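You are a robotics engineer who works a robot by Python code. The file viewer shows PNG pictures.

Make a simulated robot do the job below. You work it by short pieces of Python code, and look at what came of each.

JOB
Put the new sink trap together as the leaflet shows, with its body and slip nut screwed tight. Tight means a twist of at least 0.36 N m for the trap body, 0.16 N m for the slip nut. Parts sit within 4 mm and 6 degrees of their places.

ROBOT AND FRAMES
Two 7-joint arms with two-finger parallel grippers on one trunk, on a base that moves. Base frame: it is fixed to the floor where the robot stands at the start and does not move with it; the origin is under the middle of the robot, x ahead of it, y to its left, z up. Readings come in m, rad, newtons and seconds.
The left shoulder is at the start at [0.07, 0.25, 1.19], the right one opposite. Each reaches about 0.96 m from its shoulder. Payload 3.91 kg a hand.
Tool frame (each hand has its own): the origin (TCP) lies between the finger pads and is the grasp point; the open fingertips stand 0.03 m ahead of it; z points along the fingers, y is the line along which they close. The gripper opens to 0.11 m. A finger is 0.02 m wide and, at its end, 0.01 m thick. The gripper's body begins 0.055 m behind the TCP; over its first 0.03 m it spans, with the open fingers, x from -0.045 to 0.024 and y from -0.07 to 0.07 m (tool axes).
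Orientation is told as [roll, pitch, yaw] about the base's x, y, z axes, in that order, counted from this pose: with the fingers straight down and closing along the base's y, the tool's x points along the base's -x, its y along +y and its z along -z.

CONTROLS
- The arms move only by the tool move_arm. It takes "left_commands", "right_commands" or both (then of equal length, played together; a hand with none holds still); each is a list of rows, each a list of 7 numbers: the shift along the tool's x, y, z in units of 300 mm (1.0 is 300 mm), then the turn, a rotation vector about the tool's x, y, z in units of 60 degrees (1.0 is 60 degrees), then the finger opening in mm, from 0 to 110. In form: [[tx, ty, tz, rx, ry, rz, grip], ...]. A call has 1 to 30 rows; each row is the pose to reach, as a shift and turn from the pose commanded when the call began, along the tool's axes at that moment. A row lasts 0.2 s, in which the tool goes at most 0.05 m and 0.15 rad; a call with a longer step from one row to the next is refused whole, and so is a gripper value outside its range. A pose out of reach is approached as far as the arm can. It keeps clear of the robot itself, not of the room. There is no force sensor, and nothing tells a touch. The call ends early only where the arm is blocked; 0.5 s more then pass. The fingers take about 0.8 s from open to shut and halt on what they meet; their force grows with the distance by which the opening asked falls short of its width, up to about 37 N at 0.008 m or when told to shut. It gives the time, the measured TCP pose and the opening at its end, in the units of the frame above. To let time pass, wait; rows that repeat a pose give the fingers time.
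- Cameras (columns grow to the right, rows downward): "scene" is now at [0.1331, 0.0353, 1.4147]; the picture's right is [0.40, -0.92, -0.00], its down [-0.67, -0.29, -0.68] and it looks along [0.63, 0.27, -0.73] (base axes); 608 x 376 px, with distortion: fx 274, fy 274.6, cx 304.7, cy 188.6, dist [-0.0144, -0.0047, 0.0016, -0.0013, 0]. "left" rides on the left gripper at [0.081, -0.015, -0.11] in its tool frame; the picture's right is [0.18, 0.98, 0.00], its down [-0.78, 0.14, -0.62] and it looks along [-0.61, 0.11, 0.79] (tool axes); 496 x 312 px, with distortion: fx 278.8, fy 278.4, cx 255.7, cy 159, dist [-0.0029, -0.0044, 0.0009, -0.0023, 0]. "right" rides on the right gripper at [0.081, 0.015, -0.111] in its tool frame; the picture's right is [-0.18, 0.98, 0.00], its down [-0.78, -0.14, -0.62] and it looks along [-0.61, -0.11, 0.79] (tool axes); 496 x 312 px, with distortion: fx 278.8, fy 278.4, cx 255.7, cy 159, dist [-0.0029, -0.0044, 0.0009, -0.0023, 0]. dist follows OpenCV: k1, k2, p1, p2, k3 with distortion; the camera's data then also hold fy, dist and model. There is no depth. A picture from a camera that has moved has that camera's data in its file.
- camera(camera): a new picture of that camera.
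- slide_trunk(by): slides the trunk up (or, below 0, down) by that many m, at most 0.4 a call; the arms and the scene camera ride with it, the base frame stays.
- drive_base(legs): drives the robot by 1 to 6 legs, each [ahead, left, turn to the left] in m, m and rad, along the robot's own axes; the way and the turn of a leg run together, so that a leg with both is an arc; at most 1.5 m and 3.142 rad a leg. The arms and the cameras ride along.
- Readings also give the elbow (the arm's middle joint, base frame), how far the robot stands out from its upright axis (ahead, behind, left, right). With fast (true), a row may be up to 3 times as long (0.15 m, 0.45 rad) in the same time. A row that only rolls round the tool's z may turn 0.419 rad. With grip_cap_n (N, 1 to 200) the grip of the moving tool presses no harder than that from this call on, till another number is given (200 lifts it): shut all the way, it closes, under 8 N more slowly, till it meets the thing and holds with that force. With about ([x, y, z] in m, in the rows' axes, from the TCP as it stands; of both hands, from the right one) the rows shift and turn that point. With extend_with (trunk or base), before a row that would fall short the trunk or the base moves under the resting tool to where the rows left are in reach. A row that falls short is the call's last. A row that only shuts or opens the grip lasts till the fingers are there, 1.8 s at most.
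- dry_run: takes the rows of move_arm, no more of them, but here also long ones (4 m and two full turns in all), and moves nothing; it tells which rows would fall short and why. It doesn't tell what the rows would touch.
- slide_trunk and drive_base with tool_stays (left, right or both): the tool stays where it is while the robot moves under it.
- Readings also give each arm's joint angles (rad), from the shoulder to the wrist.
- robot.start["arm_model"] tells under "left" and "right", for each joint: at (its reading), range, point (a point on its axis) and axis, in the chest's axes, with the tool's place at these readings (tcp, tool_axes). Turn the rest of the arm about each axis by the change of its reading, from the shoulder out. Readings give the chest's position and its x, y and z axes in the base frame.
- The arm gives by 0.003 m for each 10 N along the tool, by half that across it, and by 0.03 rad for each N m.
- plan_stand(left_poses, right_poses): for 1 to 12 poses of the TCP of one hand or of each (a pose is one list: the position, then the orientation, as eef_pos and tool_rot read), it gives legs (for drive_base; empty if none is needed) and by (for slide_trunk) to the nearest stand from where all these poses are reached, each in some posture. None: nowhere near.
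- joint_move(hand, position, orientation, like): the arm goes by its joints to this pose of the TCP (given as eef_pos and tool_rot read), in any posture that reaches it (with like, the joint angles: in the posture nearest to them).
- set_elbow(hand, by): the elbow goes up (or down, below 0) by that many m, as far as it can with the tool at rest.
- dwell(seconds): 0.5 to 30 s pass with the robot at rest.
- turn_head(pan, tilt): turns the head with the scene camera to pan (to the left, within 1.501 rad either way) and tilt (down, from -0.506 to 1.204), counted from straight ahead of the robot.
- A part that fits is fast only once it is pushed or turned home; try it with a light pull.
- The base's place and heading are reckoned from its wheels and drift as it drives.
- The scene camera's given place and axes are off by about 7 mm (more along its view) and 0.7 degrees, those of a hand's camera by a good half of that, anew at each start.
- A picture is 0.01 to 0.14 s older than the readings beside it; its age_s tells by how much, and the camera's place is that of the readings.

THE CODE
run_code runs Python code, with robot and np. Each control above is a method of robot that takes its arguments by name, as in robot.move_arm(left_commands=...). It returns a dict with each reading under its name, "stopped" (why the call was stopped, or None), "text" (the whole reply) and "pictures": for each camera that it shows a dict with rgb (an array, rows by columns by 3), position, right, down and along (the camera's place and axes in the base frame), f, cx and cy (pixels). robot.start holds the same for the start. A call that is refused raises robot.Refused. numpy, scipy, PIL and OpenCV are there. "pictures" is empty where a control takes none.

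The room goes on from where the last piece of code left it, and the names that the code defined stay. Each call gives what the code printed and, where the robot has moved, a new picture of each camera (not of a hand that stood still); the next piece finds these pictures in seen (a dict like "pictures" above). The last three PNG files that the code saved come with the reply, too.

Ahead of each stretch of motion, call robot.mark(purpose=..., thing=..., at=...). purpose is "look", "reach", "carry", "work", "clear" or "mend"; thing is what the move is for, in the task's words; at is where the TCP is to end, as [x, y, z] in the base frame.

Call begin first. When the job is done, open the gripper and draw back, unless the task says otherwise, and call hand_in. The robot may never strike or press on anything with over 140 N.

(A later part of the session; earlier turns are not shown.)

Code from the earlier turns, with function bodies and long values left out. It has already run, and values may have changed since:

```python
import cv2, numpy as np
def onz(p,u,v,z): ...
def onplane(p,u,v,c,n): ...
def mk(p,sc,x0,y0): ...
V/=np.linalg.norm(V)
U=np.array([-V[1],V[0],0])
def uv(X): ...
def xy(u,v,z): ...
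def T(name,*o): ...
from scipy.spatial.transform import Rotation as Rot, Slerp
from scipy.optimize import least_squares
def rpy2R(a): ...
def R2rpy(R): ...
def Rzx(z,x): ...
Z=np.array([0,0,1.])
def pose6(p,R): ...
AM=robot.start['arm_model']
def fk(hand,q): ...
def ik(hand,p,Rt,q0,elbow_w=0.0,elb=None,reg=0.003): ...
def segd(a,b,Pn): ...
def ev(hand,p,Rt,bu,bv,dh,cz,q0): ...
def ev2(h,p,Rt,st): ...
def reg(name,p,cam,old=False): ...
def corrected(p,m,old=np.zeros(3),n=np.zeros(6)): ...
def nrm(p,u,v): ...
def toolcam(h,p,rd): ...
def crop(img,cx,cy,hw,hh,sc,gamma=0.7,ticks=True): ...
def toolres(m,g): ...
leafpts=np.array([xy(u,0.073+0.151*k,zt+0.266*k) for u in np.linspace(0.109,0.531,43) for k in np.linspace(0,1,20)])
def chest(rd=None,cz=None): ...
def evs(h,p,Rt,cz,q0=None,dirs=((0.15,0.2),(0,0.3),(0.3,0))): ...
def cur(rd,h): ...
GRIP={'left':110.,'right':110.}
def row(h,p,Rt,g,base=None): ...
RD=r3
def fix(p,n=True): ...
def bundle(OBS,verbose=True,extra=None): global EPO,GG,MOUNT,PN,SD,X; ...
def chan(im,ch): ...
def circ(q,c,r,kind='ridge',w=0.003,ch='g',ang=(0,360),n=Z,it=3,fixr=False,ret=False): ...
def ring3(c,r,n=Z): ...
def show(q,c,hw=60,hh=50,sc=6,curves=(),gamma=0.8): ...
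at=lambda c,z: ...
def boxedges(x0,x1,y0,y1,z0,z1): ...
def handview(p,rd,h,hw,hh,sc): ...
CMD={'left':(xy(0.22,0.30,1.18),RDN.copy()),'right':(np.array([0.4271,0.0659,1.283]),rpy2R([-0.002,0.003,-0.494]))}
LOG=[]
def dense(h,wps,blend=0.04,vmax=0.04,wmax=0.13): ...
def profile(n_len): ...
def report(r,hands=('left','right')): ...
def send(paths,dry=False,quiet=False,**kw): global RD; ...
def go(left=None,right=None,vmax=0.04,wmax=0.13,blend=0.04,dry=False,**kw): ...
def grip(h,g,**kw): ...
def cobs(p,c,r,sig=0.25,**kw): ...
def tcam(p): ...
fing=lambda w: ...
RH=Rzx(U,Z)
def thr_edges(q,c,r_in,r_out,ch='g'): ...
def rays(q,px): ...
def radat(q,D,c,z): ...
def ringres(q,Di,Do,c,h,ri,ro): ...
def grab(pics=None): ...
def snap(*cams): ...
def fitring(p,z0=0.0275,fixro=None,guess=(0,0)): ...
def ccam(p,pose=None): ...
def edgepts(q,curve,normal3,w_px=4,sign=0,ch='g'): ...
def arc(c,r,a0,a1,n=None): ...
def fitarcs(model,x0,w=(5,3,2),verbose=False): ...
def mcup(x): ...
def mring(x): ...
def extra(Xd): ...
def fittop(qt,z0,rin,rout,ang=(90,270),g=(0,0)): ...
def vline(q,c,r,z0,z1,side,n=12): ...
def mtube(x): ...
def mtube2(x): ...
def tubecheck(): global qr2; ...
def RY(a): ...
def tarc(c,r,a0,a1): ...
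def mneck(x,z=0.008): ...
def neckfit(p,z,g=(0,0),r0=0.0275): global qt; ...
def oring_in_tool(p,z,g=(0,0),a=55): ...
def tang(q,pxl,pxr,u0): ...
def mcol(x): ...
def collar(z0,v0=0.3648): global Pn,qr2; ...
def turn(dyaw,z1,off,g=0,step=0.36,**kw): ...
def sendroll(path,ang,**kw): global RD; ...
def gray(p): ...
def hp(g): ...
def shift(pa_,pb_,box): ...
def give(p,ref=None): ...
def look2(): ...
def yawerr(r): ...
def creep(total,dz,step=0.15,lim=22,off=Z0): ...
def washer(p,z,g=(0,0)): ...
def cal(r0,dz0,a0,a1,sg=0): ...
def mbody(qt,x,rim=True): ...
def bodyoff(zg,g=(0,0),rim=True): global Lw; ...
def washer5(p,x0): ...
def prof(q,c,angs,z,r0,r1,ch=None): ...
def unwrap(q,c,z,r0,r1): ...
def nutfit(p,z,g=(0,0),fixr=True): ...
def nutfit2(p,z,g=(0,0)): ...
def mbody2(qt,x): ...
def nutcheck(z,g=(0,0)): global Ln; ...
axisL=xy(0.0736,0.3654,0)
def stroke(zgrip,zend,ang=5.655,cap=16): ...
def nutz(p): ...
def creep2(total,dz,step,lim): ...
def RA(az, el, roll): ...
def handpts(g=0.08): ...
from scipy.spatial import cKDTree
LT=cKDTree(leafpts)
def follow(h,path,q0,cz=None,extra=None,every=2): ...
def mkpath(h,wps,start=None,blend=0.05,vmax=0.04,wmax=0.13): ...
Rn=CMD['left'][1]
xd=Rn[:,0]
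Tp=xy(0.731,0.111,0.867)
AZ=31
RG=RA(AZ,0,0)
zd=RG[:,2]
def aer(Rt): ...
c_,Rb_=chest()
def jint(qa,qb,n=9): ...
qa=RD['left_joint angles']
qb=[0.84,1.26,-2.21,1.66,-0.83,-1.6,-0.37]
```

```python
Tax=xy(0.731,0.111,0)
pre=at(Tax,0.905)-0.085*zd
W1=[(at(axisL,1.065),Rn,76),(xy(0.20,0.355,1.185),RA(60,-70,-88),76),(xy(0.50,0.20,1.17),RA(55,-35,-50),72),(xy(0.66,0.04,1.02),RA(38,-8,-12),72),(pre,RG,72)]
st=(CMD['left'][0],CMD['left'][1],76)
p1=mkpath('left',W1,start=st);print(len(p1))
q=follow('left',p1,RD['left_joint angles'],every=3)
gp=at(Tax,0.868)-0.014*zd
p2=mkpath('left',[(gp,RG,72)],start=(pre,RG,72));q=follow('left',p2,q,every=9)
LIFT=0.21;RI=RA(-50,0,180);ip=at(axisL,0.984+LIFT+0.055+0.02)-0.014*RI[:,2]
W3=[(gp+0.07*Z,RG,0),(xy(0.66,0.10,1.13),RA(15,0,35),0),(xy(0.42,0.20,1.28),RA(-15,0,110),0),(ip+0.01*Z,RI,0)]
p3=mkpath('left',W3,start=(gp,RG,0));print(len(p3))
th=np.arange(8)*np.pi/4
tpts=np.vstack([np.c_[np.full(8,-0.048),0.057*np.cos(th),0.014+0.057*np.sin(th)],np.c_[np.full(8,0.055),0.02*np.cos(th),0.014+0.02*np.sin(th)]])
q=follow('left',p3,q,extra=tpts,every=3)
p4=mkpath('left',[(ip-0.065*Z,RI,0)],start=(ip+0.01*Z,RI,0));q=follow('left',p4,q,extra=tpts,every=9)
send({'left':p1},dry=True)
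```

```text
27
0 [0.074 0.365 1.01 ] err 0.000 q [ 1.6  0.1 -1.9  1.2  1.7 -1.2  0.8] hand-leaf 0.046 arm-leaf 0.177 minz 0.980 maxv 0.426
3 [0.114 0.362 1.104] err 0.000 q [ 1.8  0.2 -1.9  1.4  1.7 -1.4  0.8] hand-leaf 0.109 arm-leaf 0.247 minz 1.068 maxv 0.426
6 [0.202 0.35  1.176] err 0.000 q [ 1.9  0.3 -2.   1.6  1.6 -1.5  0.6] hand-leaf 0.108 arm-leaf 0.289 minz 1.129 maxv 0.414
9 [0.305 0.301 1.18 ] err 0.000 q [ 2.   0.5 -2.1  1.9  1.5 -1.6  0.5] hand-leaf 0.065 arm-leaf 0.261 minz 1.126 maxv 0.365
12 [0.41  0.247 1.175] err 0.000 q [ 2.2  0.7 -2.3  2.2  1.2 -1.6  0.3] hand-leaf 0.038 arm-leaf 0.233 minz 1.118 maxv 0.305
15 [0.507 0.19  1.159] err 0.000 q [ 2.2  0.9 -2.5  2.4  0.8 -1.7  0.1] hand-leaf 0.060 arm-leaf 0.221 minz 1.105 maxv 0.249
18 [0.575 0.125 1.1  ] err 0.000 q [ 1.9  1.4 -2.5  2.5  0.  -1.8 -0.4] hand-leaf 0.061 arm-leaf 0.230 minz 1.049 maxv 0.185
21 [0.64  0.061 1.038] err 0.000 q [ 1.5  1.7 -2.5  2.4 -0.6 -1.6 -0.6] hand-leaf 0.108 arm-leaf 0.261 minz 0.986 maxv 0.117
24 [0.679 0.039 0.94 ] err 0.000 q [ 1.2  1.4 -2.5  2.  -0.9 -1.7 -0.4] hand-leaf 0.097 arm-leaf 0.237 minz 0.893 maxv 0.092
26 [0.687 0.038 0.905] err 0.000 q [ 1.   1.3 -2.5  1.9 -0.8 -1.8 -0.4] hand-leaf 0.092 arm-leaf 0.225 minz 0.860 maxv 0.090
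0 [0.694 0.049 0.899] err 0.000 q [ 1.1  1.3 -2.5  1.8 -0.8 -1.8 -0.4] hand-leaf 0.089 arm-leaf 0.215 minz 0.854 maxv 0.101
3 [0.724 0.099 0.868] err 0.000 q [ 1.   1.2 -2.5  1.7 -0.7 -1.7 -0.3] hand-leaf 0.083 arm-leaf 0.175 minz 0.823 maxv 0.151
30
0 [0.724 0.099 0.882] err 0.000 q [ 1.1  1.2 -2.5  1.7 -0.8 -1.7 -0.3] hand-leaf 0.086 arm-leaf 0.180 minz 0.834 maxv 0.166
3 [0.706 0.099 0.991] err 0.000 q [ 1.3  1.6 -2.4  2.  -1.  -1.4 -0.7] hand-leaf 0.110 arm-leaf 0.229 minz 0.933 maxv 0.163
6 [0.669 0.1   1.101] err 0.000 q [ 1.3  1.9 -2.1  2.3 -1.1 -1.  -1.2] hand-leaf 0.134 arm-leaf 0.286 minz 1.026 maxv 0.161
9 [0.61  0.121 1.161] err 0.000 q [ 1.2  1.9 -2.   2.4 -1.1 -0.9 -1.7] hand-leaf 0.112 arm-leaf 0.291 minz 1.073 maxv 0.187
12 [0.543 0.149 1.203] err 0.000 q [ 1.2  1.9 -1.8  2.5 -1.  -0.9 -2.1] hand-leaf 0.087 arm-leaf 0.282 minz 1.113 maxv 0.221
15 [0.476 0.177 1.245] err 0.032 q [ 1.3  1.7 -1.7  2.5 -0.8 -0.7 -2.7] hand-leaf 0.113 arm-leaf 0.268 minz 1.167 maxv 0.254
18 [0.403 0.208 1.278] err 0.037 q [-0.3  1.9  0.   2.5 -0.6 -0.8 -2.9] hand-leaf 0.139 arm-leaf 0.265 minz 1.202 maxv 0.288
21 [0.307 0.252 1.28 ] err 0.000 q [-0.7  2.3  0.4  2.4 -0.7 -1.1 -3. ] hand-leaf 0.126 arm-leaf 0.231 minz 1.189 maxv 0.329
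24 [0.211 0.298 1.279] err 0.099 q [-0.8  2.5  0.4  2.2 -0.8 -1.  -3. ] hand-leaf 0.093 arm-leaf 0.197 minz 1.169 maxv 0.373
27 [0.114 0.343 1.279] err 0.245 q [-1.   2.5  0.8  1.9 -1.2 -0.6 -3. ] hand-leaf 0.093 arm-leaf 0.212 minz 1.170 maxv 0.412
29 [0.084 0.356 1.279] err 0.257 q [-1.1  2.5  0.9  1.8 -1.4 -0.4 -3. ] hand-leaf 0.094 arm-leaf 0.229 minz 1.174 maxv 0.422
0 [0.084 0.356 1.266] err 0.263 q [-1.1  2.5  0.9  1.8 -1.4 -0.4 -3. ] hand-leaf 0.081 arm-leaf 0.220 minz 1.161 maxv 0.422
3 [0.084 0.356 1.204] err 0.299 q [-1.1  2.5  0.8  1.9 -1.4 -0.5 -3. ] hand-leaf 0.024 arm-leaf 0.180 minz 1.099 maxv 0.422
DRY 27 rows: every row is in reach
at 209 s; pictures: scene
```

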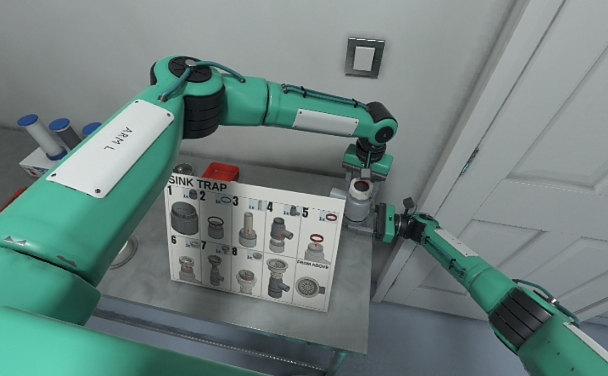

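```python
W1=[(at(axisL,1.065),Rn,76),(xy(0.20,0.37,1.19),RA(60,-72,-90),76),(xy(0.53,0.28,1.185),RA(55,-42,-57),72),(xy(0.68,0.07,1.02),RA(38,-10,-14),72),(pre,RG,72)]
p1=mkpath('left',W1,start=st,blend=0.07);print(len(p1))
q=follow('left',p1,RD['left_joint angles'],every=3)
q=follow('left',p2,q,every=9)
W3=[(gp+0.08*Z,RG,0),(xy(0.69,0.17,1.12),RA(15,0,-40),0),(xy(0.45,0.30,1.28),RA(-18,0,-115),0),(ip+0.01*Z,RI,0)]
p3=mkpath('left',W3,start=(gp,RG,0),blend=0.07);print(len(p3))
q=follow('left',p3,q,extra=tpts,every=3)
q=follow('left',p4,q,extra=tpts,every=9)
allp=p1[::3]+[p1[-1]]+[p2[-1]]+p3[::2]+[p3[-1],p4[-1]]
print(len(allp));send({'left':p1},dry=True)
# long dry run, with cumulative rotation kept short by chaining
print(robot.dry_run(left_commands=[row('left',*a) for a in allp[:30]])['text'])
```

```text
28
0 [0.074 0.365 1.01 ] err 0.000 q [ 1.6  0.1 -1.9  1.2  1.7 -1.2  0.8] hand-leaf 0.046 arm-leaf 0.177 minz 0.980 maxv 0.426
3 [0.114 0.367 1.105] err 0.000 q [ 1.7  0.2 -1.9  1.3  1.7 -1.4  0.8] hand-leaf 0.112 arm-leaf 0.251 minz 1.070 maxv 0.430
6 [0.203 0.365 1.177] err 0.000 q [ 1.9  0.3 -2.   1.5  1.7 -1.5  0.6] hand-leaf 0.123 arm-leaf 0.299 minz 1.132 maxv 0.429
9 [0.314 0.339 1.188] err 0.000 q [ 2.   0.5 -2.1  1.7  1.5 -1.5  0.4] hand-leaf 0.100 arm-leaf 0.284 minz 1.137 maxv 0.404
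12 [0.429 0.308 1.187] err 0.000 q [ 2.1  0.7 -2.2  2.   1.3 -1.5  0.2] hand-leaf 0.075 arm-leaf 0.254 minz 1.131 maxv 0.368
15 [0.531 0.267 1.172] err 0.000 q [ 2.2  1.  -2.5  2.1  0.9 -1.5 -0. ] hand-leaf 0.042 arm-leaf 0.218 minz 1.117 maxv 0.324
18 [0.591 0.195 1.118] err 0.000 q [ 2.1  1.3 -2.5  2.3  0.3 -1.6 -0.3] hand-leaf 0.055 arm-leaf 0.184 minz 1.069 maxv 0.254
21 [0.645 0.118 1.058] err 0.000 q [ 1.8  1.6 -2.5  2.3 -0.3 -1.5 -0.6] hand-leaf 0.070 arm-leaf 0.221 minz 1.007 maxv 0.177
24 [0.682 0.059 0.978] err 0.000 q [ 1.3  1.6 -2.5  2.1 -0.8 -1.5 -0.5] hand-leaf 0.099 arm-leaf 0.240 minz 0.929 maxv 0.113
27 [0.687 0.038 0.905] err 0.000 q [ 1.   1.3 -2.5  1.9 -0.8 -1.8 -0.4] hand-leaf 0.092 arm-leaf 0.225 minz 0.860 maxv 0.090
0 [0.694 0.049 0.899] err 0.000 q [ 1.1  1.3 -2.5  1.8 -0.8 -1.8 -0.4] hand-leaf 0.089 arm-leaf 0.215 minz 0.854 maxv 0.101
3 [0.724 0.099 0.868] err 0.000 q [ 1.   1.2 -2.5  1.7 -0.7 -1.7 -0.3] hand-leaf 0.083 arm-leaf 0.175 minz 0.823 maxv 0.151
31
0 [0.724 0.099 0.882] err 0.000 q [ 1.1  1.2 -2.5  1.7 -0.8 -1.7 -0.3] hand-leaf 0.086 arm-leaf 0.180 minz 0.834 maxv 0.166
3 [0.717 0.112 0.981] err 0.000 q [ 1.3  1.5 -2.4  2.  -0.9 -1.4 -0.4] hand-leaf 0.103 arm-leaf 0.217 minz 0.925 maxv 0.182
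6 [0.7   0.148 1.067] err 0.000 q [ 1.4  1.8 -2.2  2.1 -1.  -1.  -0.2] hand-leaf 0.106 arm-leaf 0.241 minz 0.996 maxv 0.222
9 [0.664 0.184 1.136] err 0.000 q [ 1.5  1.8 -2.1  2.2 -0.9 -0.7 -0. ] hand-leaf 0.091 arm-leaf 0.246 minz 1.056 maxv 0.259
12 [0.6   0.219 1.18 ] err 0.000 q [ 1.6  1.8 -2.   2.3 -0.6 -0.6  0. ] hand-leaf 0.054 arm-leaf 0.234 minz 1.103 maxv 0.290
15 [0.536 0.253 1.223] err 0.000 q [ 1.6  1.7 -1.9  2.3 -0.3 -0.5  0.2] hand-leaf 0.083 arm-leaf 0.226 minz 1.157 maxv 0.318
18 [0.47  0.288 1.264] err 0.000 q [ 1.7  1.5 -1.8  2.3 -0.3 -0.5  0.5] hand-leaf 0.111 arm-leaf 0.224 minz 1.192 maxv 0.345
21 [0.377 0.311 1.28 ] err 0.000 q [ 1.7  1.3 -1.8  2.2 -0.1 -0.5  0.8] hand-leaf 0.110 arm-leaf 0.226 minz 1.189 maxv 0.362
24 [0.266 0.328 1.279] err 0.000 q [ 1.6  1.1 -1.7  2.2 -0.  -0.5  1. ] hand-leaf 0.100 arm-leaf 0.220 minz 1.177 maxv 0.382
27 [0.155 0.345 1.279] err 0.000 q [ 1.5  0.8 -1.5  2.1  0.  -0.5  1.3] hand-leaf 0.094 arm-leaf 0.208 minz 1.173 maxv 0.407
30 [0.084 0.356 1.279] err 0.000 q [ 1.4  0.6 -1.4  1.9  0.  -0.4  1.4] hand-leaf 0.094 arm-leaf 0.193 minz 1.174 maxv 0.422
0 [0.084 0.356 1.266] err 0.000 q [ 1.3  0.6 -1.4  1.9 -0.  -0.4  1.4] hand-leaf 0.081 arm-leaf 0.180 minz 1.161 maxv 0.422
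3 [0.084 0.356 1.204] err 0.000 q [ 1.2  0.6 -1.4  1.9 -0.2 -0.4  1.4] hand-leaf 0.024 arm-leaf 0.121 minz 1.099 maxv 0.422
30
DRY 28 rows: every row is in reach
every row is in reach
at 209 s; pictures: scene
```

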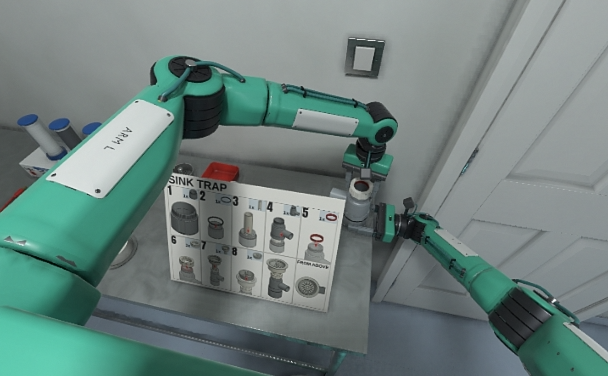

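```python
robot.mark(purpose='clear',thing='slip nut',at=list(at(axisL,1.065)))
grip('left',76,grip_cap_n=200,quiet=True)
W1[2]=(xy(0.55,0.28,1.195),RA(55,-42,-57),72)
robot.mark(purpose='reach',thing='tailpiece',at=list(gp))
r=go(left=W1,blend=0.07)
P=snap('left','scene','right')
```

```text
left uvz [0.6879 0.0397 0.9015] err mm [ 0.7  1.6 -3.5] rot mrad [ 3. -5.  4.] grip 0.0722 q [ 0.75  1.36 -2.17  1.88 -0.92 -1.73 -0.46]
   elbow [ 0.7418 -0.165   1.2401] forearm-leaflet 0.222 chest z 1.3196
at 217 s; pictures: scene, right, left
```

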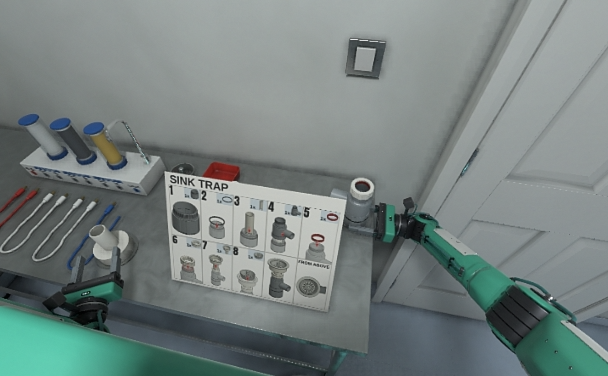

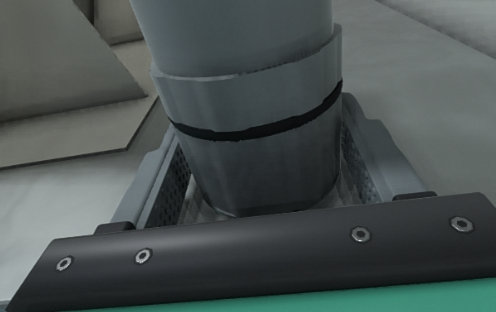

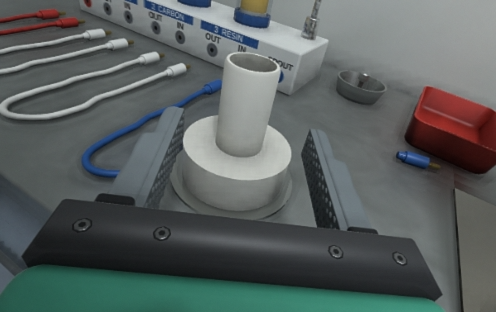

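```python
PT=P['left'];PS0=P['scene'];PR0=P['right']
from PIL import Image
im=Image.fromarray(PT['rgb']).crop((150,35,320,235)).resize((170*5,200*5),Image.BICUBIC);im.save('t1.png')
```

```text
at 217 s; pictures: t1.png
```

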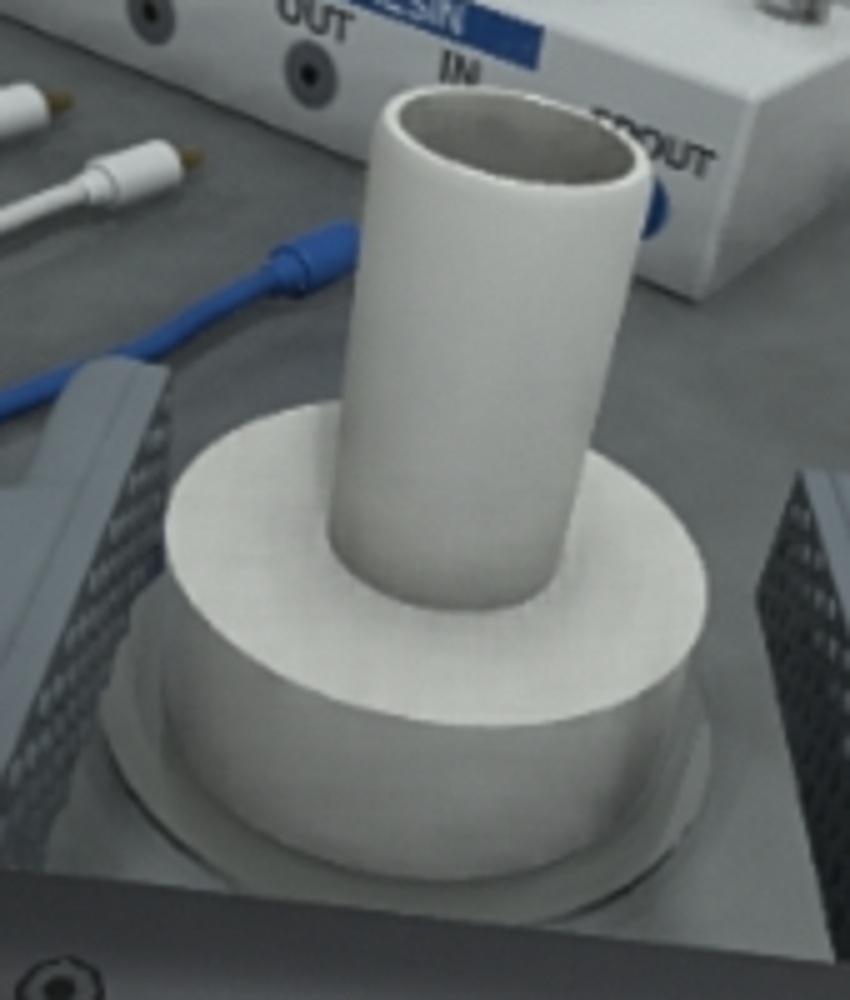

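```python
qT=fix(PT)
cv=lambda L:(np.array(L,float)+.5)/5-.5+[150,35]
S={'head':cv([(167,520),(205,445),(300,405),(620,465),(690,540),(707,595),(680,665),(600,713),(490,723),(350,693),(230,620),(180,565)]),
'tb':cv([(330,535),(370,585),(450,607),(520,600),(560,570)]),
'in':cv([(400,120),(450,94),(540,98),(620,135),(636,160),(580,183),(500,175),(430,150)]),
'hb':cv([(165,700),(230,800),(330,860),(450,880),(560,860),(640,800)]),
'fl':cv([(100,700),(130,775),(200,860),(710,740),(690,820),(640,880),(580,908)])}
def res(x,zf):
    c=xy(x[0],x[1],0);o=[]
    for k,z,r_ in (('head',x[2],x[3]),('tb',x[2],x[4]),('in',x[5],x[6]),('hb',zf,x[3]),('fl',zf,x[7])):
        for u_,v_ in S[k]: o.append(np.linalg.norm((onz(qT,u_,v_,z)-c)[:2])-r_)
    return np.array(o)
for zf in (0.820,0.822,0.824):
    so=least_squares(res,[0.731,0.111,0.852,0.0466,0.02,0.922,0.018,0.057],args=(zf,));print(zf,np.round(so.x,4),np.round(np.std(so.fun)*1e3,2))
x=least_squares(res,so.x,args=(0.822,)).x
def mT(x):
    c=xy(x[0],x[1],0)
    return [(qT,*arc(at(c,x[2]),x[3],75,350),0),(qT,*vline(qT,c,0.020,0.875,0.915,1),0),(qT,*vline(qT,c,0.020,0.875,0.895,-1),0),(qT,*arc(at(c,x[4]),x[5],0,356),0)]
xx,rs,sd=fitarcs(mT,[x[0],x[1],x[2],x[3],x[5],x[6]],w=(3,2,1.5));print(np.round(xx,4),rs,np.round(sd*1e3,2))
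c=xy(xx[0],xx[1],0)
a=show(qT,at(c,0.865),85,100,5,[m[1] for m in mT(xx)]);Image.fromarray(a).save('t1.png')
qS=fix(PS0)
a=show(qS,at(c,0.865),40,40,10,[ring3(at(c,xx[2]),xx[3]),ring3(at(c,xx[4]),0.02),ring3(at(c,0.822),0.057)]);Image.fromarray(a).save('t2.png')
print(uv(qT['position']),cur(RD,'left')[0])
```

```text
0.82 [0.7301 0.1135 0.8557 0.0461 0.0202 0.926  0.0169 0.0566] 0.65
0.822 [0.729  0.1115 0.8573 0.0456 0.02   0.9268 0.0167 0.0559] 0.64
0.824 [0.728  0.1095 0.8589 0.045  0.0197 0.9275 0.0165 0.0553] 0.63
[0.7295 0.1114 0.8565 0.0461 0.9265 0.0168] 0.10327075495477457 [0.34 0.64 0.51 0.18 0.25 0.09]
[ 0.6389 -0.0617  0.9933] [0.6554 0.6729 0.9015]
at 217 s; pictures: t1.png, t2.png
```

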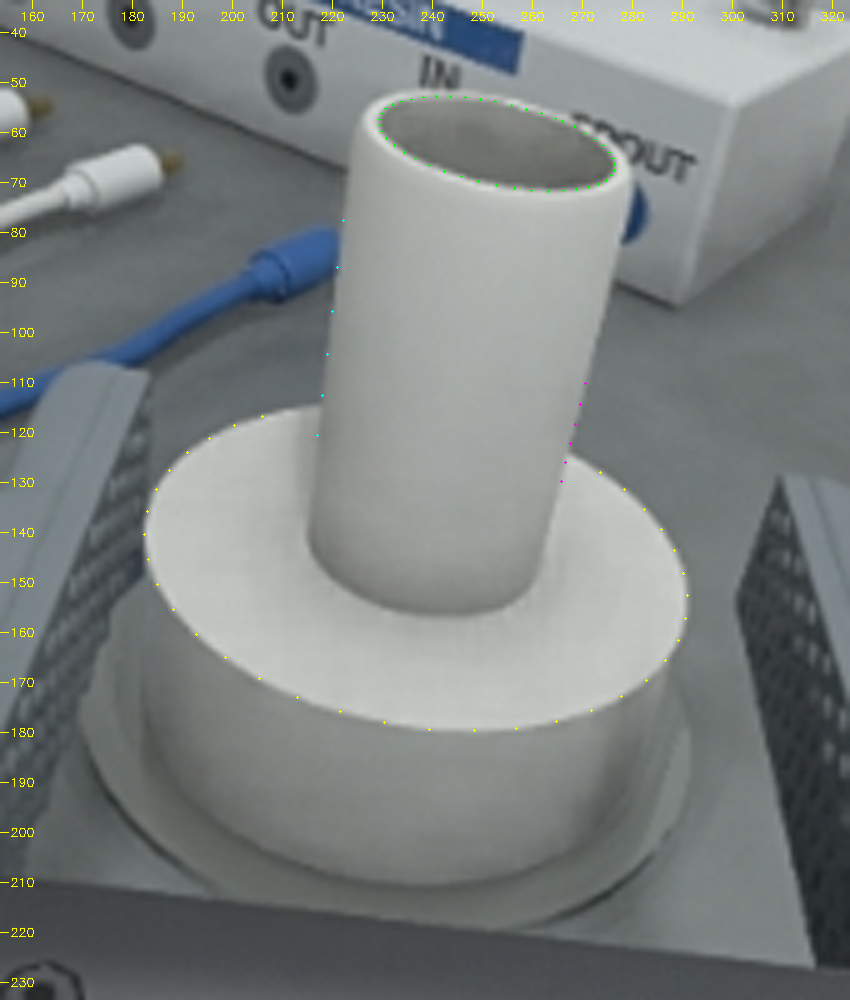

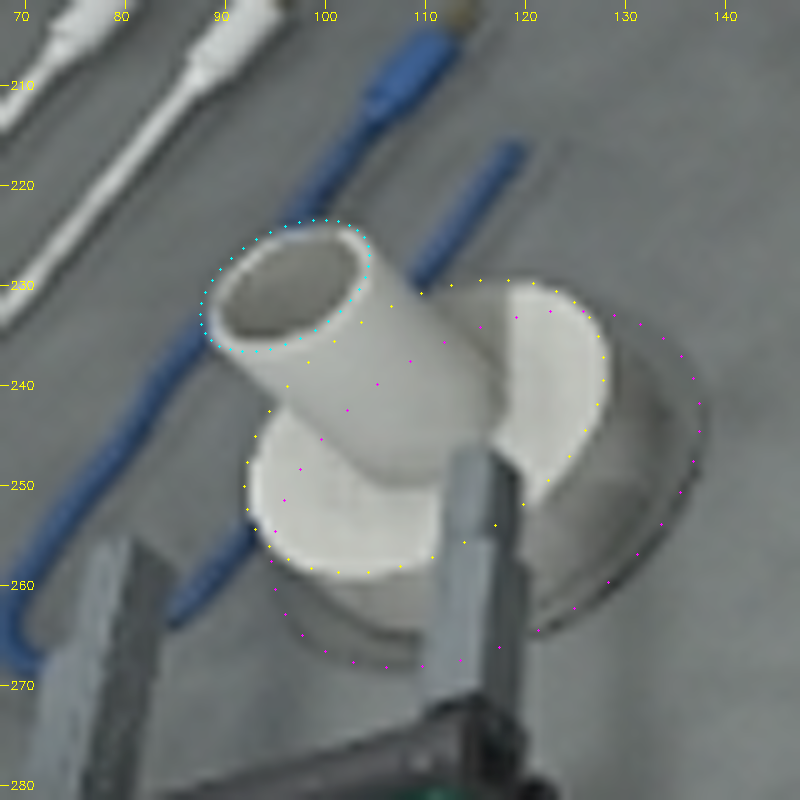

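```python
Tax=xy(0.7295,0.1114,0);gp=at(Tax,0.8715)-0.014*zd
robot.mark(purpose='reach',thing='tailpiece',at=list(gp))
r=go(left=[(gp-0.025*zd+0.006*Z,RG,62),(gp,RG,58)],vmax=0.022,blend=0.02)
P=snap('left')
def xarc(c,r,a0,a1,n=np.array([1.,0,0])):
    # ring square to n (about tool x); angle from tool +z toward +y
    n=np.array(n,float)/np.linalg.norm(n);e1=np.array([0,0,1.])-n*n[2];e1/=np.linalg.norm(e1);e2=np.cross(e1,n)
    a=np.radians(np.linspace(a0,a1,max(6,int(abs(a1-a0)/4))));D=np.cos(a)[:,None]*e1+np.sin(a)[:,None]*e2;return np.array(c)+r*D,D
def xline(q,c,n,r,s0,s1,side,k=14):
    n=np.array(n,float)/np.linalg.norm(n);d=np.array(c)-q['position'];d=d-n*(d@n);D=np.linalg.norm(d);d/=D;p=np.cross(n,d)*side;s_=r/D;nn=p*np.sqrt(1-s_*s_)-d*s_
    return np.array([np.array(c)+s*n+r*nn for s in np.linspace(s0,s1,k)]),np.tile(nn,(k,1))
PT2=P['left'];qt=tcam(PT2)
pc,Rc_=cur(RD,'left');c0=Rc_.T@(at(Tax,0.8565)-pc);print(c0)
def mH(x):
    c=np.array(x[:3]);n=np.array([1,x[3]*10,x[4]*10]);n/=np.linalg.norm(n)
    return c,n
cvs=[xarc(c0,0.0461,0,356)[0],xarc(c0,0.02,0,356)[0],xarc(c0+[0.07,0,0],0.0168,0,356)[0],xline(qt,c0,[1,0,0],0.02,0,0.07,1)[0],xline(qt,c0,[1,0,0],0.02,0,0.07,-1)[0]]
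a=show(qt,c0+[0.03,0,0],130,125,3,cvs);Image.fromarray(a).save('t1.png')
```

```text
left uvz [0.7227 0.0988 0.8706] err mm [ 0.4 -0.6 -0.9] rot mrad [-2.  2.  1.] grip 0.0581 q [ 0.77  1.28 -2.11  1.68 -0.86 -1.59 -0.4 ]
   elbow [ 0.7341 -0.1402  1.2206] forearm-leaflet 0.175 chest z 1.3196
[-0.0141  0.0007  0.0142]
at 219 s; pictures: scene, right, left, t1.png
```

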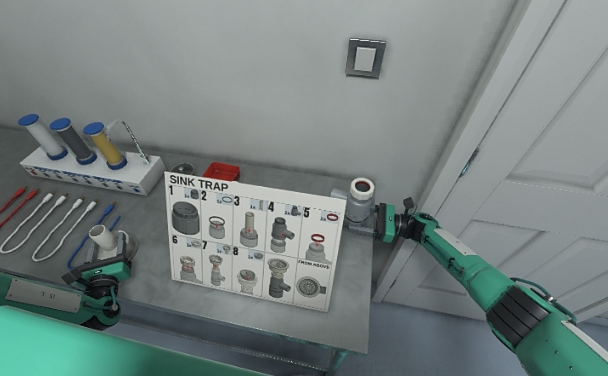

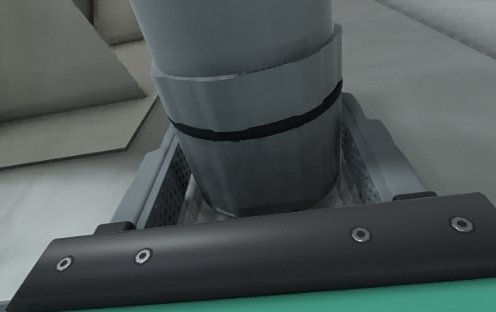

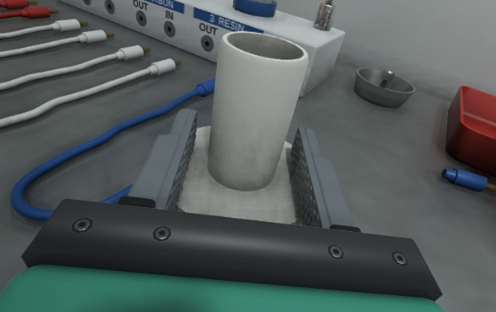

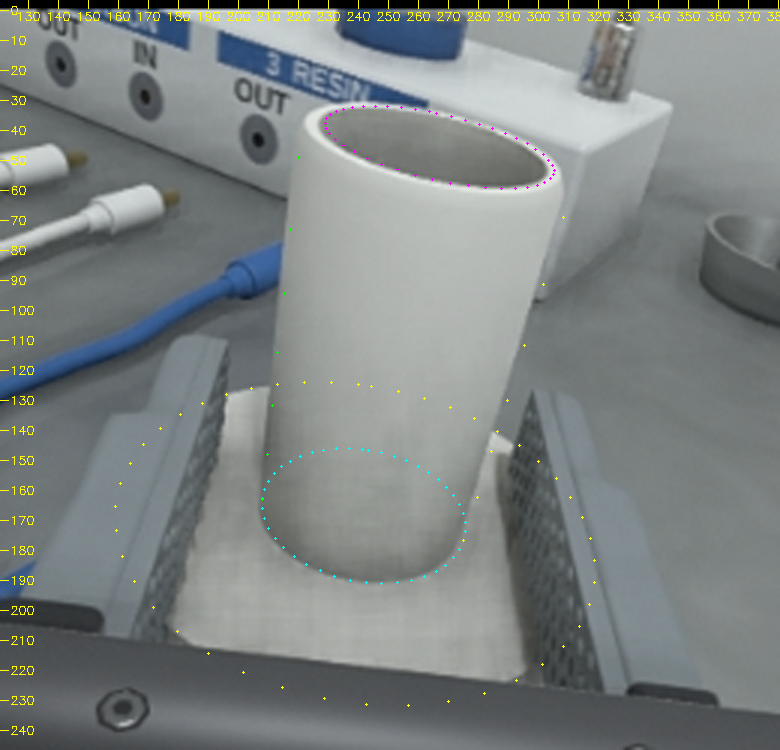

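```python
gp=gp-0.0015*Z
r=send({'left':[(gp,RG,50),(gp,RG,0)]},grip_cap_n=200)
P=snap('left');PT3=P['left']
def tubefit(p,x0=(-0.0125,0,0.014,0,0),img=None,w=(4,2.5,1.5)):
    qt=tcam(p)
    def m(x):
        c,n=mH(x)
        return [(qt,*xarc(c+0.07*n,0.0168,0,356,n),0),(qt,*xline(qt,c,n,0.02,0.026,0.064,1),0),(qt,*xline(qt,c,n,0.02,0.026,0.064,-1),0),(qt,*xarc(c,0.02,125,235,n),0)]
    x,rs,sd=fitarcs(m,x0,w=w);c,n=mH(x)
    print('shoulder',np.round(c*1e3,1),'end',np.round((c+0.07*n)*1e3,1),'tilt mrad',np.round(n[1:]*1e3),'res',round(rs,2),'sd',np.round(sd*1e3,2))
    if img: Image.fromarray(show(qt,c+[0.035,0,0],100,110,4,[k[1] for k in m(x)])).save(img)
    return x
xt=tubefit(PT2,(-0.0141,0,0.014,0,0))
xt=tubefit(PT3,img='t1.png')
```

```text
left uvz [0.7228 0.0992 0.8701] err mm [ 0.5 -0.2  0.1] rot mrad [-2.  1.  1.] grip 0.0384 q [ 0.77  1.28 -2.11  1.67 -0.86 -1.59 -0.4 ]
   elbow [ 0.7312 -0.1417  1.2205] forearm-leaflet 0.175 chest z 1.3197
shoulder [-14.5  -0.1  14.5] end [55.5 -0.2 14.7] tilt mrad [-2.  4.] res 0.11 sd [0.05 0.09 0.1  0.14 0.16]
shoulder [-13.9   0.1  14.3] end [56.1 -0.  14.5] tilt mrad [-2.  3.] res 0.1 sd [0.05 0.08 0.1  0.14 0.15]
at 220 s; pictures: scene, right, left, t1.png
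```

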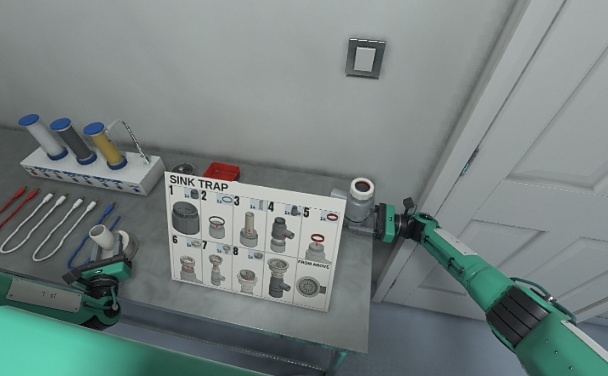

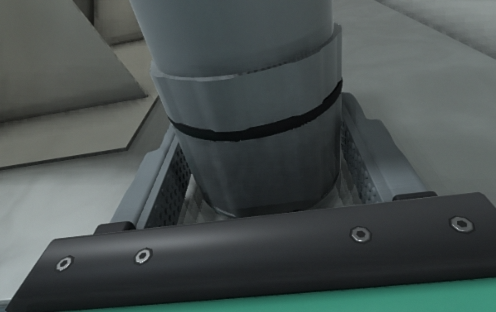

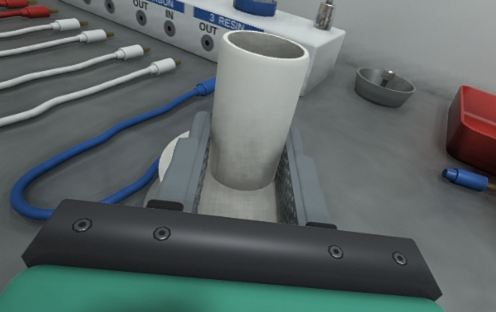

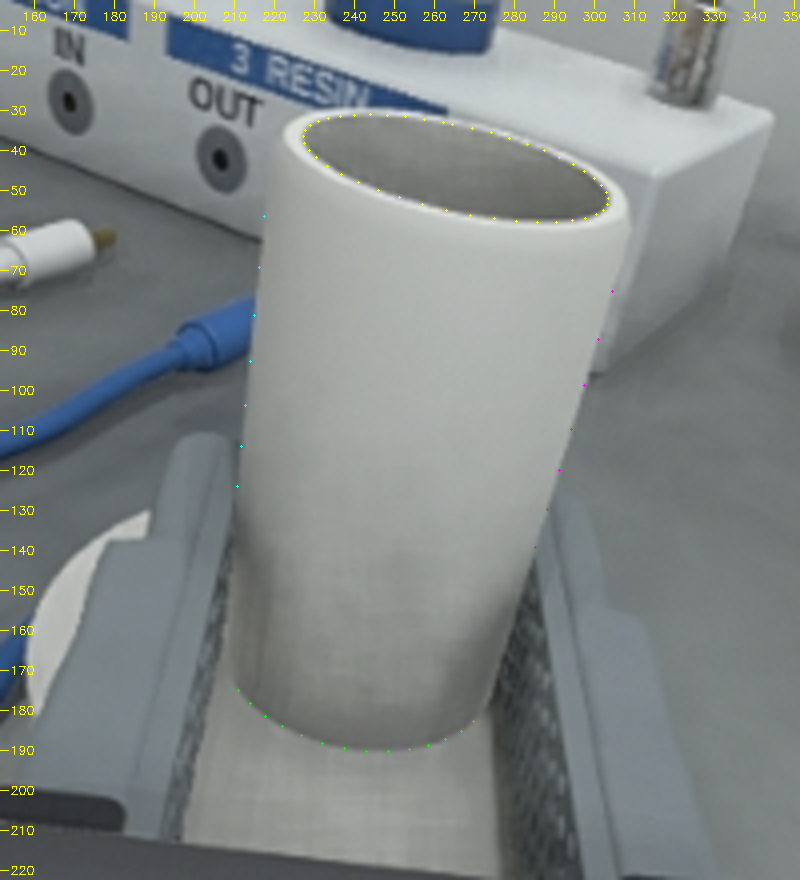

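```python
PS1=snap('scene')['scene'];PR1=snap('right')['right'];RD1=RD
LIFT=0.22;RI=RA(-52,0,180);TE=np.array([0.0561,0,0.0145])
NT=at(axisL,0.9835+LIFT)
ip=NT+0.022*Z-RI@TE
W3=[(gp+0.08*Z,RG,0),(xy(0.69,0.17,1.125),RA(15,0,-40),0),(xy(0.45,0.30,1.295),RA(-18,0,-115),0),(ip+xy(0.05,0,0.012)-xy(0,0,0),RA(-48,0,-172),0),(ip,RI,0)]
HR=CMD['right'][0].copy()
WR=[(HR+LIFT*Z,RH,0)]
t=go(left=W3,right=WR,blend=0.07,dry=True)
if 'every row' in t:
    robot.mark(purpose='carry',thing='tailpiece',at=list(ip))
    r=go(left=W3,right=WR,blend=0.07)
    P=snap('left','right','scene')
```

```text
DRY 31 rows: left hand would fall short: row 30 (row 30: joint 3, 6 at its end (1 is at the shoulder); short by 0.012 m and 2.234 rad; another posture of the arm reaches the last pose; with extend_with the robot looks for a place from which the rows are in reach)
at 220 s; pictures: scene
```

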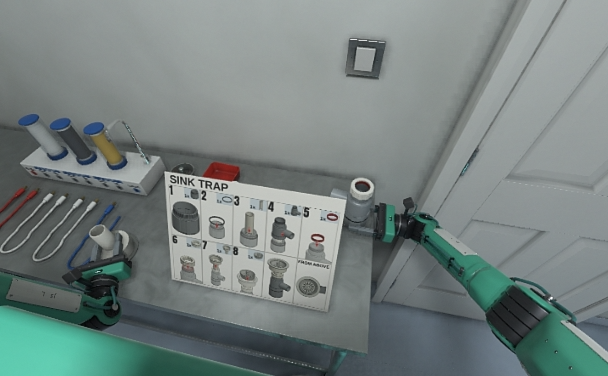

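```python
def rowsof(h,pp):
    out=[];prev=np.zeros(3)
    for a in pp:
        w=row(h,*a);v=np.array(w[3:6]);m=np.linalg.norm(v)
        if m>1e-6:
            v2=v*(m-6)/m
            if np.linalg.norm(v2-prev)<np.linalg.norm(v-prev): v=v2
        w[3:6]=[float(k) for k in v];prev=v;out.append(w)
    return out
def send(paths,dry=False,quiet=False,**kw):
    global RD
    n=len(next(iter(paths.values())))
    if dry:
        k=np.unique(np.linspace(0,n-1,min(n,30)).astype(int))
        t=robot.dry_run(**{h+'_commands':rowsof(h,[pp[i] for i in k]) for h,pp in paths.items()})['text'];print('DRY',n,'rows:',t);return t
    for i0 in range(0,n,30):
        r=robot.move_arm(**{h+'_commands':rowsof(h,pp[i0:i0+30]) for h,pp in paths.items()},**kw)
        for h,pp in paths.items(): a=pp[i0:i0+30][-1];CMD[h]=(a[0],a[1]);GRIP[h]=a[2]
        RD=r;LOG.append((dict(CMD),{k:v for k,v in r.items() if k!='pictures'}))
        if r['stopped'] or 'short' in r['text']: print(r['text']);break
    if not quiet: report(r,paths.keys())
    return r
pp=mkpath('left',W3,blend=0.07,vmax=0.042,wmax=0.136);print(len(pp),np.round(np.array(rowsof('left',pp))[-4:],2))
t=go(left=W3,right=WR,blend=0.07,vmax=0.042,wmax=0.136,dry=True)
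if 'every row' in t and len(pp)<=30:
    robot.mark(purpose='carry',thing='tailpiece',at=list(ip))
    r=go(left=W3,right=WR,blend=0.07,vmax=0.042,wmax=0.136)
    P=snap('left','right','scene')
```

```text
30 [[ 1.41  2.04 -0.24 -0.17 -1.76 -2.21  0.  ]
 [ 1.4   2.16 -0.3  -0.09 -1.88 -2.24  0.  ]
 [ 1.38  2.23 -0.34 -0.03 -1.96 -2.25  0.  ]
 [ 1.37  2.26 -0.36 -0.   -1.99 -2.25  0.  ]]
DRY 30 rows: every row is in reach
left uvz [0.0863 0.3567 1.281 ] err mm [ 1.3  0.2 -0.6] rot mrad [4. 3. 1.] grip 0.0384 q [ 1.23  0.62 -1.25  1.95  0.31 -0.39  1.  ]
   elbow [0.5753 0.0949 1.2162] forearm-leaflet 0.176 chest z 1.3194
right uvz [0.0574 0.3649 1.0605] err mm [-0.6 -0.1 -0.5] rot mrad [-1. -0.  0.] grip 0.0743 q [ 0.87  0.58 -1.1   1.35 -0.49  0.9  -1.69]
   elbow [-0.3507  0.0612  1.1053] forearm-leaflet 0.28 chest z 1.3194
at 227 s; pictures: scene, right, left
```

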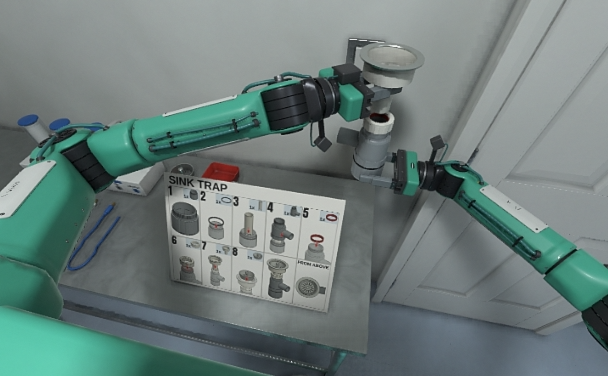

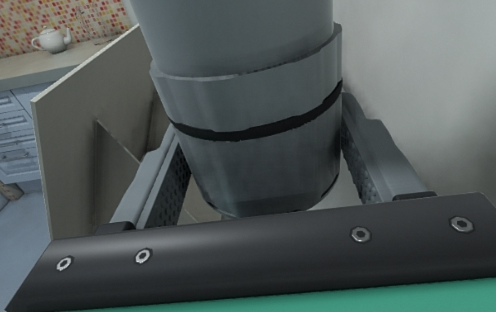

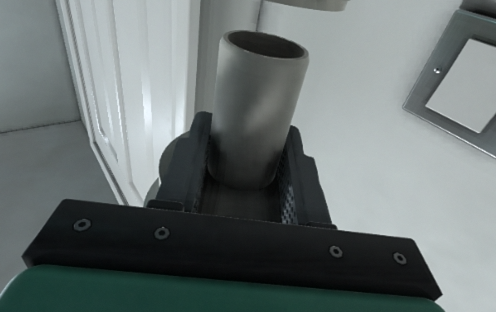

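```python
xt=tubefit(P['left'],xt,w=(3,2,1.5))
# did the cup move in the right hand?
g1=cv2.cvtColor(PR1['rgb'],cv2.COLOR_RGB2GRAY).astype(np.float32);g2=cv2.cvtColor(P['right']['rgb'],cv2.COLOR_RGB2GRAY).astype(np.float32)
for nm,(x0,y0,x1,y1) in {'oring':(200,95,320,150),'collar':(170,40,320,90)}.items():
    a=cv2.Sobel(cv2.GaussianBlur(g1,(0,0),1),cv2.CV_32F,0,1)[y0:y1,x0:x1];b=cv2.Sobel(cv2.GaussianBlur(g2,(0,0),1),cv2.CV_32F,0,1)[y0:y1,x0:x1]
    print(nm,cv2.phaseCorrelate(a,b,cv2.createHanningWindow(a.shape[::-1],cv2.CV_32F)))
pl,Rl=cur(RD,'left');pr,Rr=cur(RD,'right')
print('right CMD before',uv(HR))
NR=RH.T@(at(axisL,0.9835)-HR);print('nut in right tool',NR)
nut=pr+Rr@NR;end=pl+Rl@TE
print('nut',uv(nut),'tube end',uv(end),'diff mm',np.round((uv(end)-uv(nut))*1e3,1))
qS=fix(P['scene'])
a=show(qS,nut+0.01*Z,35,35,12,[ring3(nut,0.0304),ring3(end,0.02),ring3(nut,0.0215)]);Image.fromarray(a).save('t1.png')
qt=tcam(P['left']);nt=Rl.T@(nut-pl)
a=show(qt,(nt+TE)/2,80,45,6,[xarc(nt,0.0304,0,356)[0],xarc(TE,0.02,0,356)[0]],gamma=0.6);Image.fromarray(a).save('t2.png')
```

```text
shoulder [-13.7   0.1  14. ] end [56.3 -0.1 14. ] tilt mrad [-2.  0.] res 0.12 sd [0.06 0.09 0.14 0.15 0.17]
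oring ((-0.12536360994607065, -0.06609295119969971), 0.9091129901674059)
collar ((-0.1895745634217434, -0.07287289197903846), 1.0894967147827148)
right CMD before [0.058 0.365 0.841]
nut in right tool [0.1425 0.0004 0.0156]
nut [0.073  0.3652 1.203 ] tube end [0.075  0.3654 1.2248] diff mm [ 2.   0.2 21.8]
at 227 s; pictures: t1.png, t2.png
```

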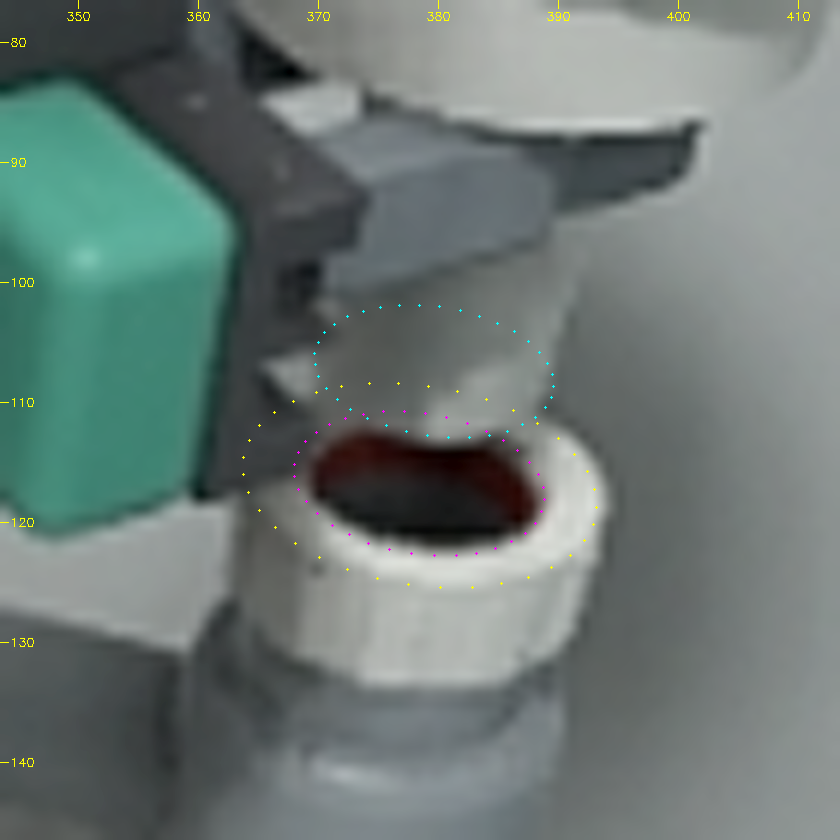

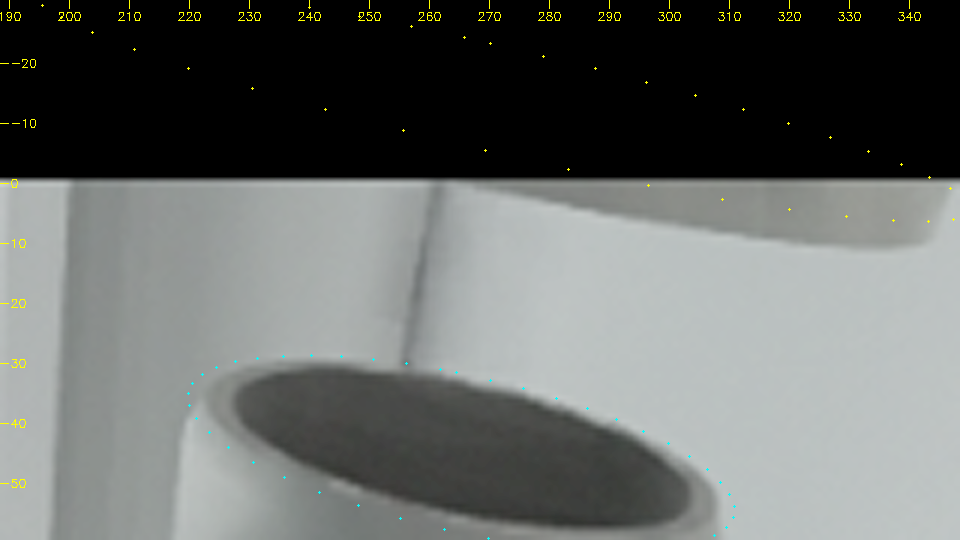

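```python
TE=np.array([0.0563,0,0.0141])
ip2=ip-0.016*Z-0.0012*U
robot.mark(purpose='carry',thing='tailpiece',at=list(ip-0.061*Z))
r=go(left=[(ip2,RI,0)],vmax=0.012)
P=snap('left','scene')
def lineup(P,img=True):
    pl,Rl=cur(RD,'left');pr,Rr=cur(RD,'right');nut=pr+Rr@NR;end=pl+Rl@TE
    print('readings: tube end - nut, mm',np.round((uv(end)-uv(nut))*1e3,1))
    qt=tcam(P['left']);nt=Rl.T@(nut-pl);print('nut in left tool (pred)',np.round(nt*1e3,1))
    return qt,nt
qt,nt=lineup(P)
a=show(qt,(nt+TE)/2,90,50,6,[xarc(nt,0.0304,0,356)[0],xarc(TE,0.02,0,356)[0]],gamma=0.7);Image.fromarray(a).save('t2.png')
```

```text
left uvz [0.0832 0.356  1.2654] err mm [-0.6 -0.5 -0.2] rot mrad [ 2.  2. -2.] grip 0.0384 q [ 1.18  0.61 -1.24  1.94  0.28 -0.39  0.99]
   elbow [0.5697 0.0947 1.1993] forearm-leaflet 0.162 chest z 1.3194
readings: tube end - nut, mm [-0.5 -0.7  6.5]
nut in left tool (pred) [62.8  0.9 14.1]
at 228 s; pictures: scene, right, left, t2.png
```

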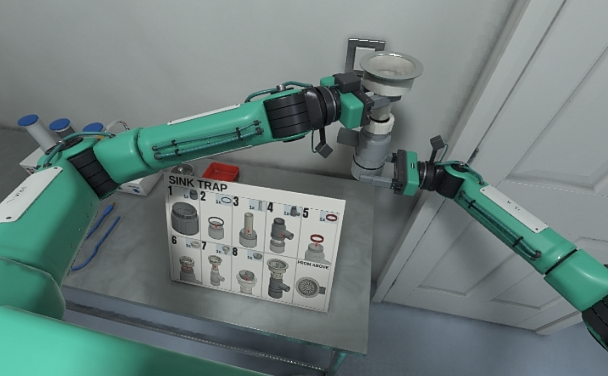

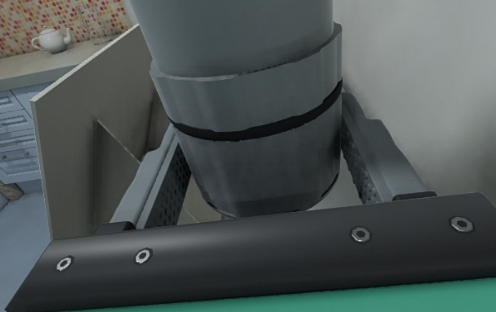

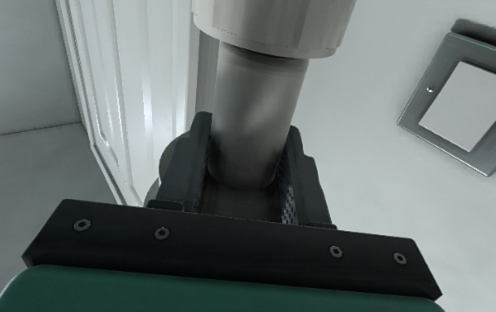

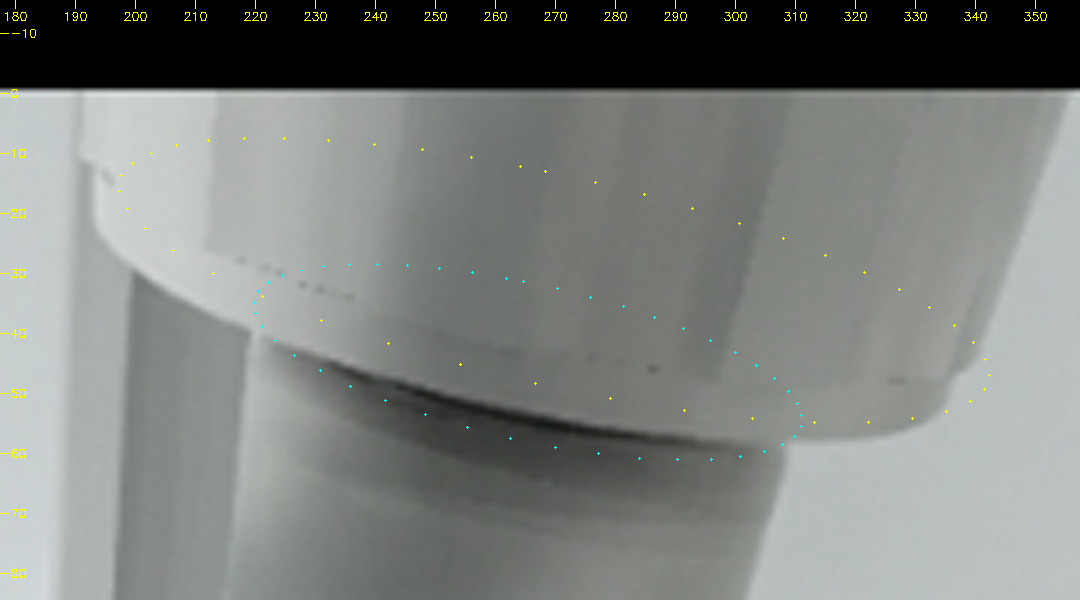

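```python
def nutside(p,x0,img=None):
    qt=tcam(p)
    def m(x):
        c=np.array(x);return [(qt,*xarc(c,0.03042,98,262),0)]
    x,rs,sd=fitarcs(m,x0,w=(3,2,1.5))
    print('nut top in left tool',np.round(x*1e3,1),'res',round(rs,2),'sd',np.round(sd*1e3,2),' minus tube end',np.round((x-TE)*1e3,1))
    if img: Image.fromarray(show(qt,x,90,50,6,[m(x)[0][1]],gamma=0.7)).save(img)
    return x
xn=nutside(P['left'],[0.061,-0.001,0.014],'t2.png')
pl,Rl=cur(RD,'left');pr,Rr=cur(RD,'right')
d=Rl@(xn-TE);print('nut - tube end u,v,z mm',np.round([d@U*1e3,d@V*1e3,d[2]*1e3],1))
qS=fix(P['scene']);nut=pl+Rl@xn;end=pl+Rl@TE
a=show(qS,nut+0.01*Z,35,35,12,[ring3(nut,0.0304),ring3(end,0.02)]);Image.fromarray(a).save('t1.png')
```

```text
nut top in left tool [60.7 -0.9 15.5] res 0.11 sd [0.11 0.07 0.33]  minus tube end [ 4.4 -0.9  1.4]
nut - tube end u,v,z mm [-1.7  0.1 -4.4]
at 228 s; pictures: t2.png, t1.png
```

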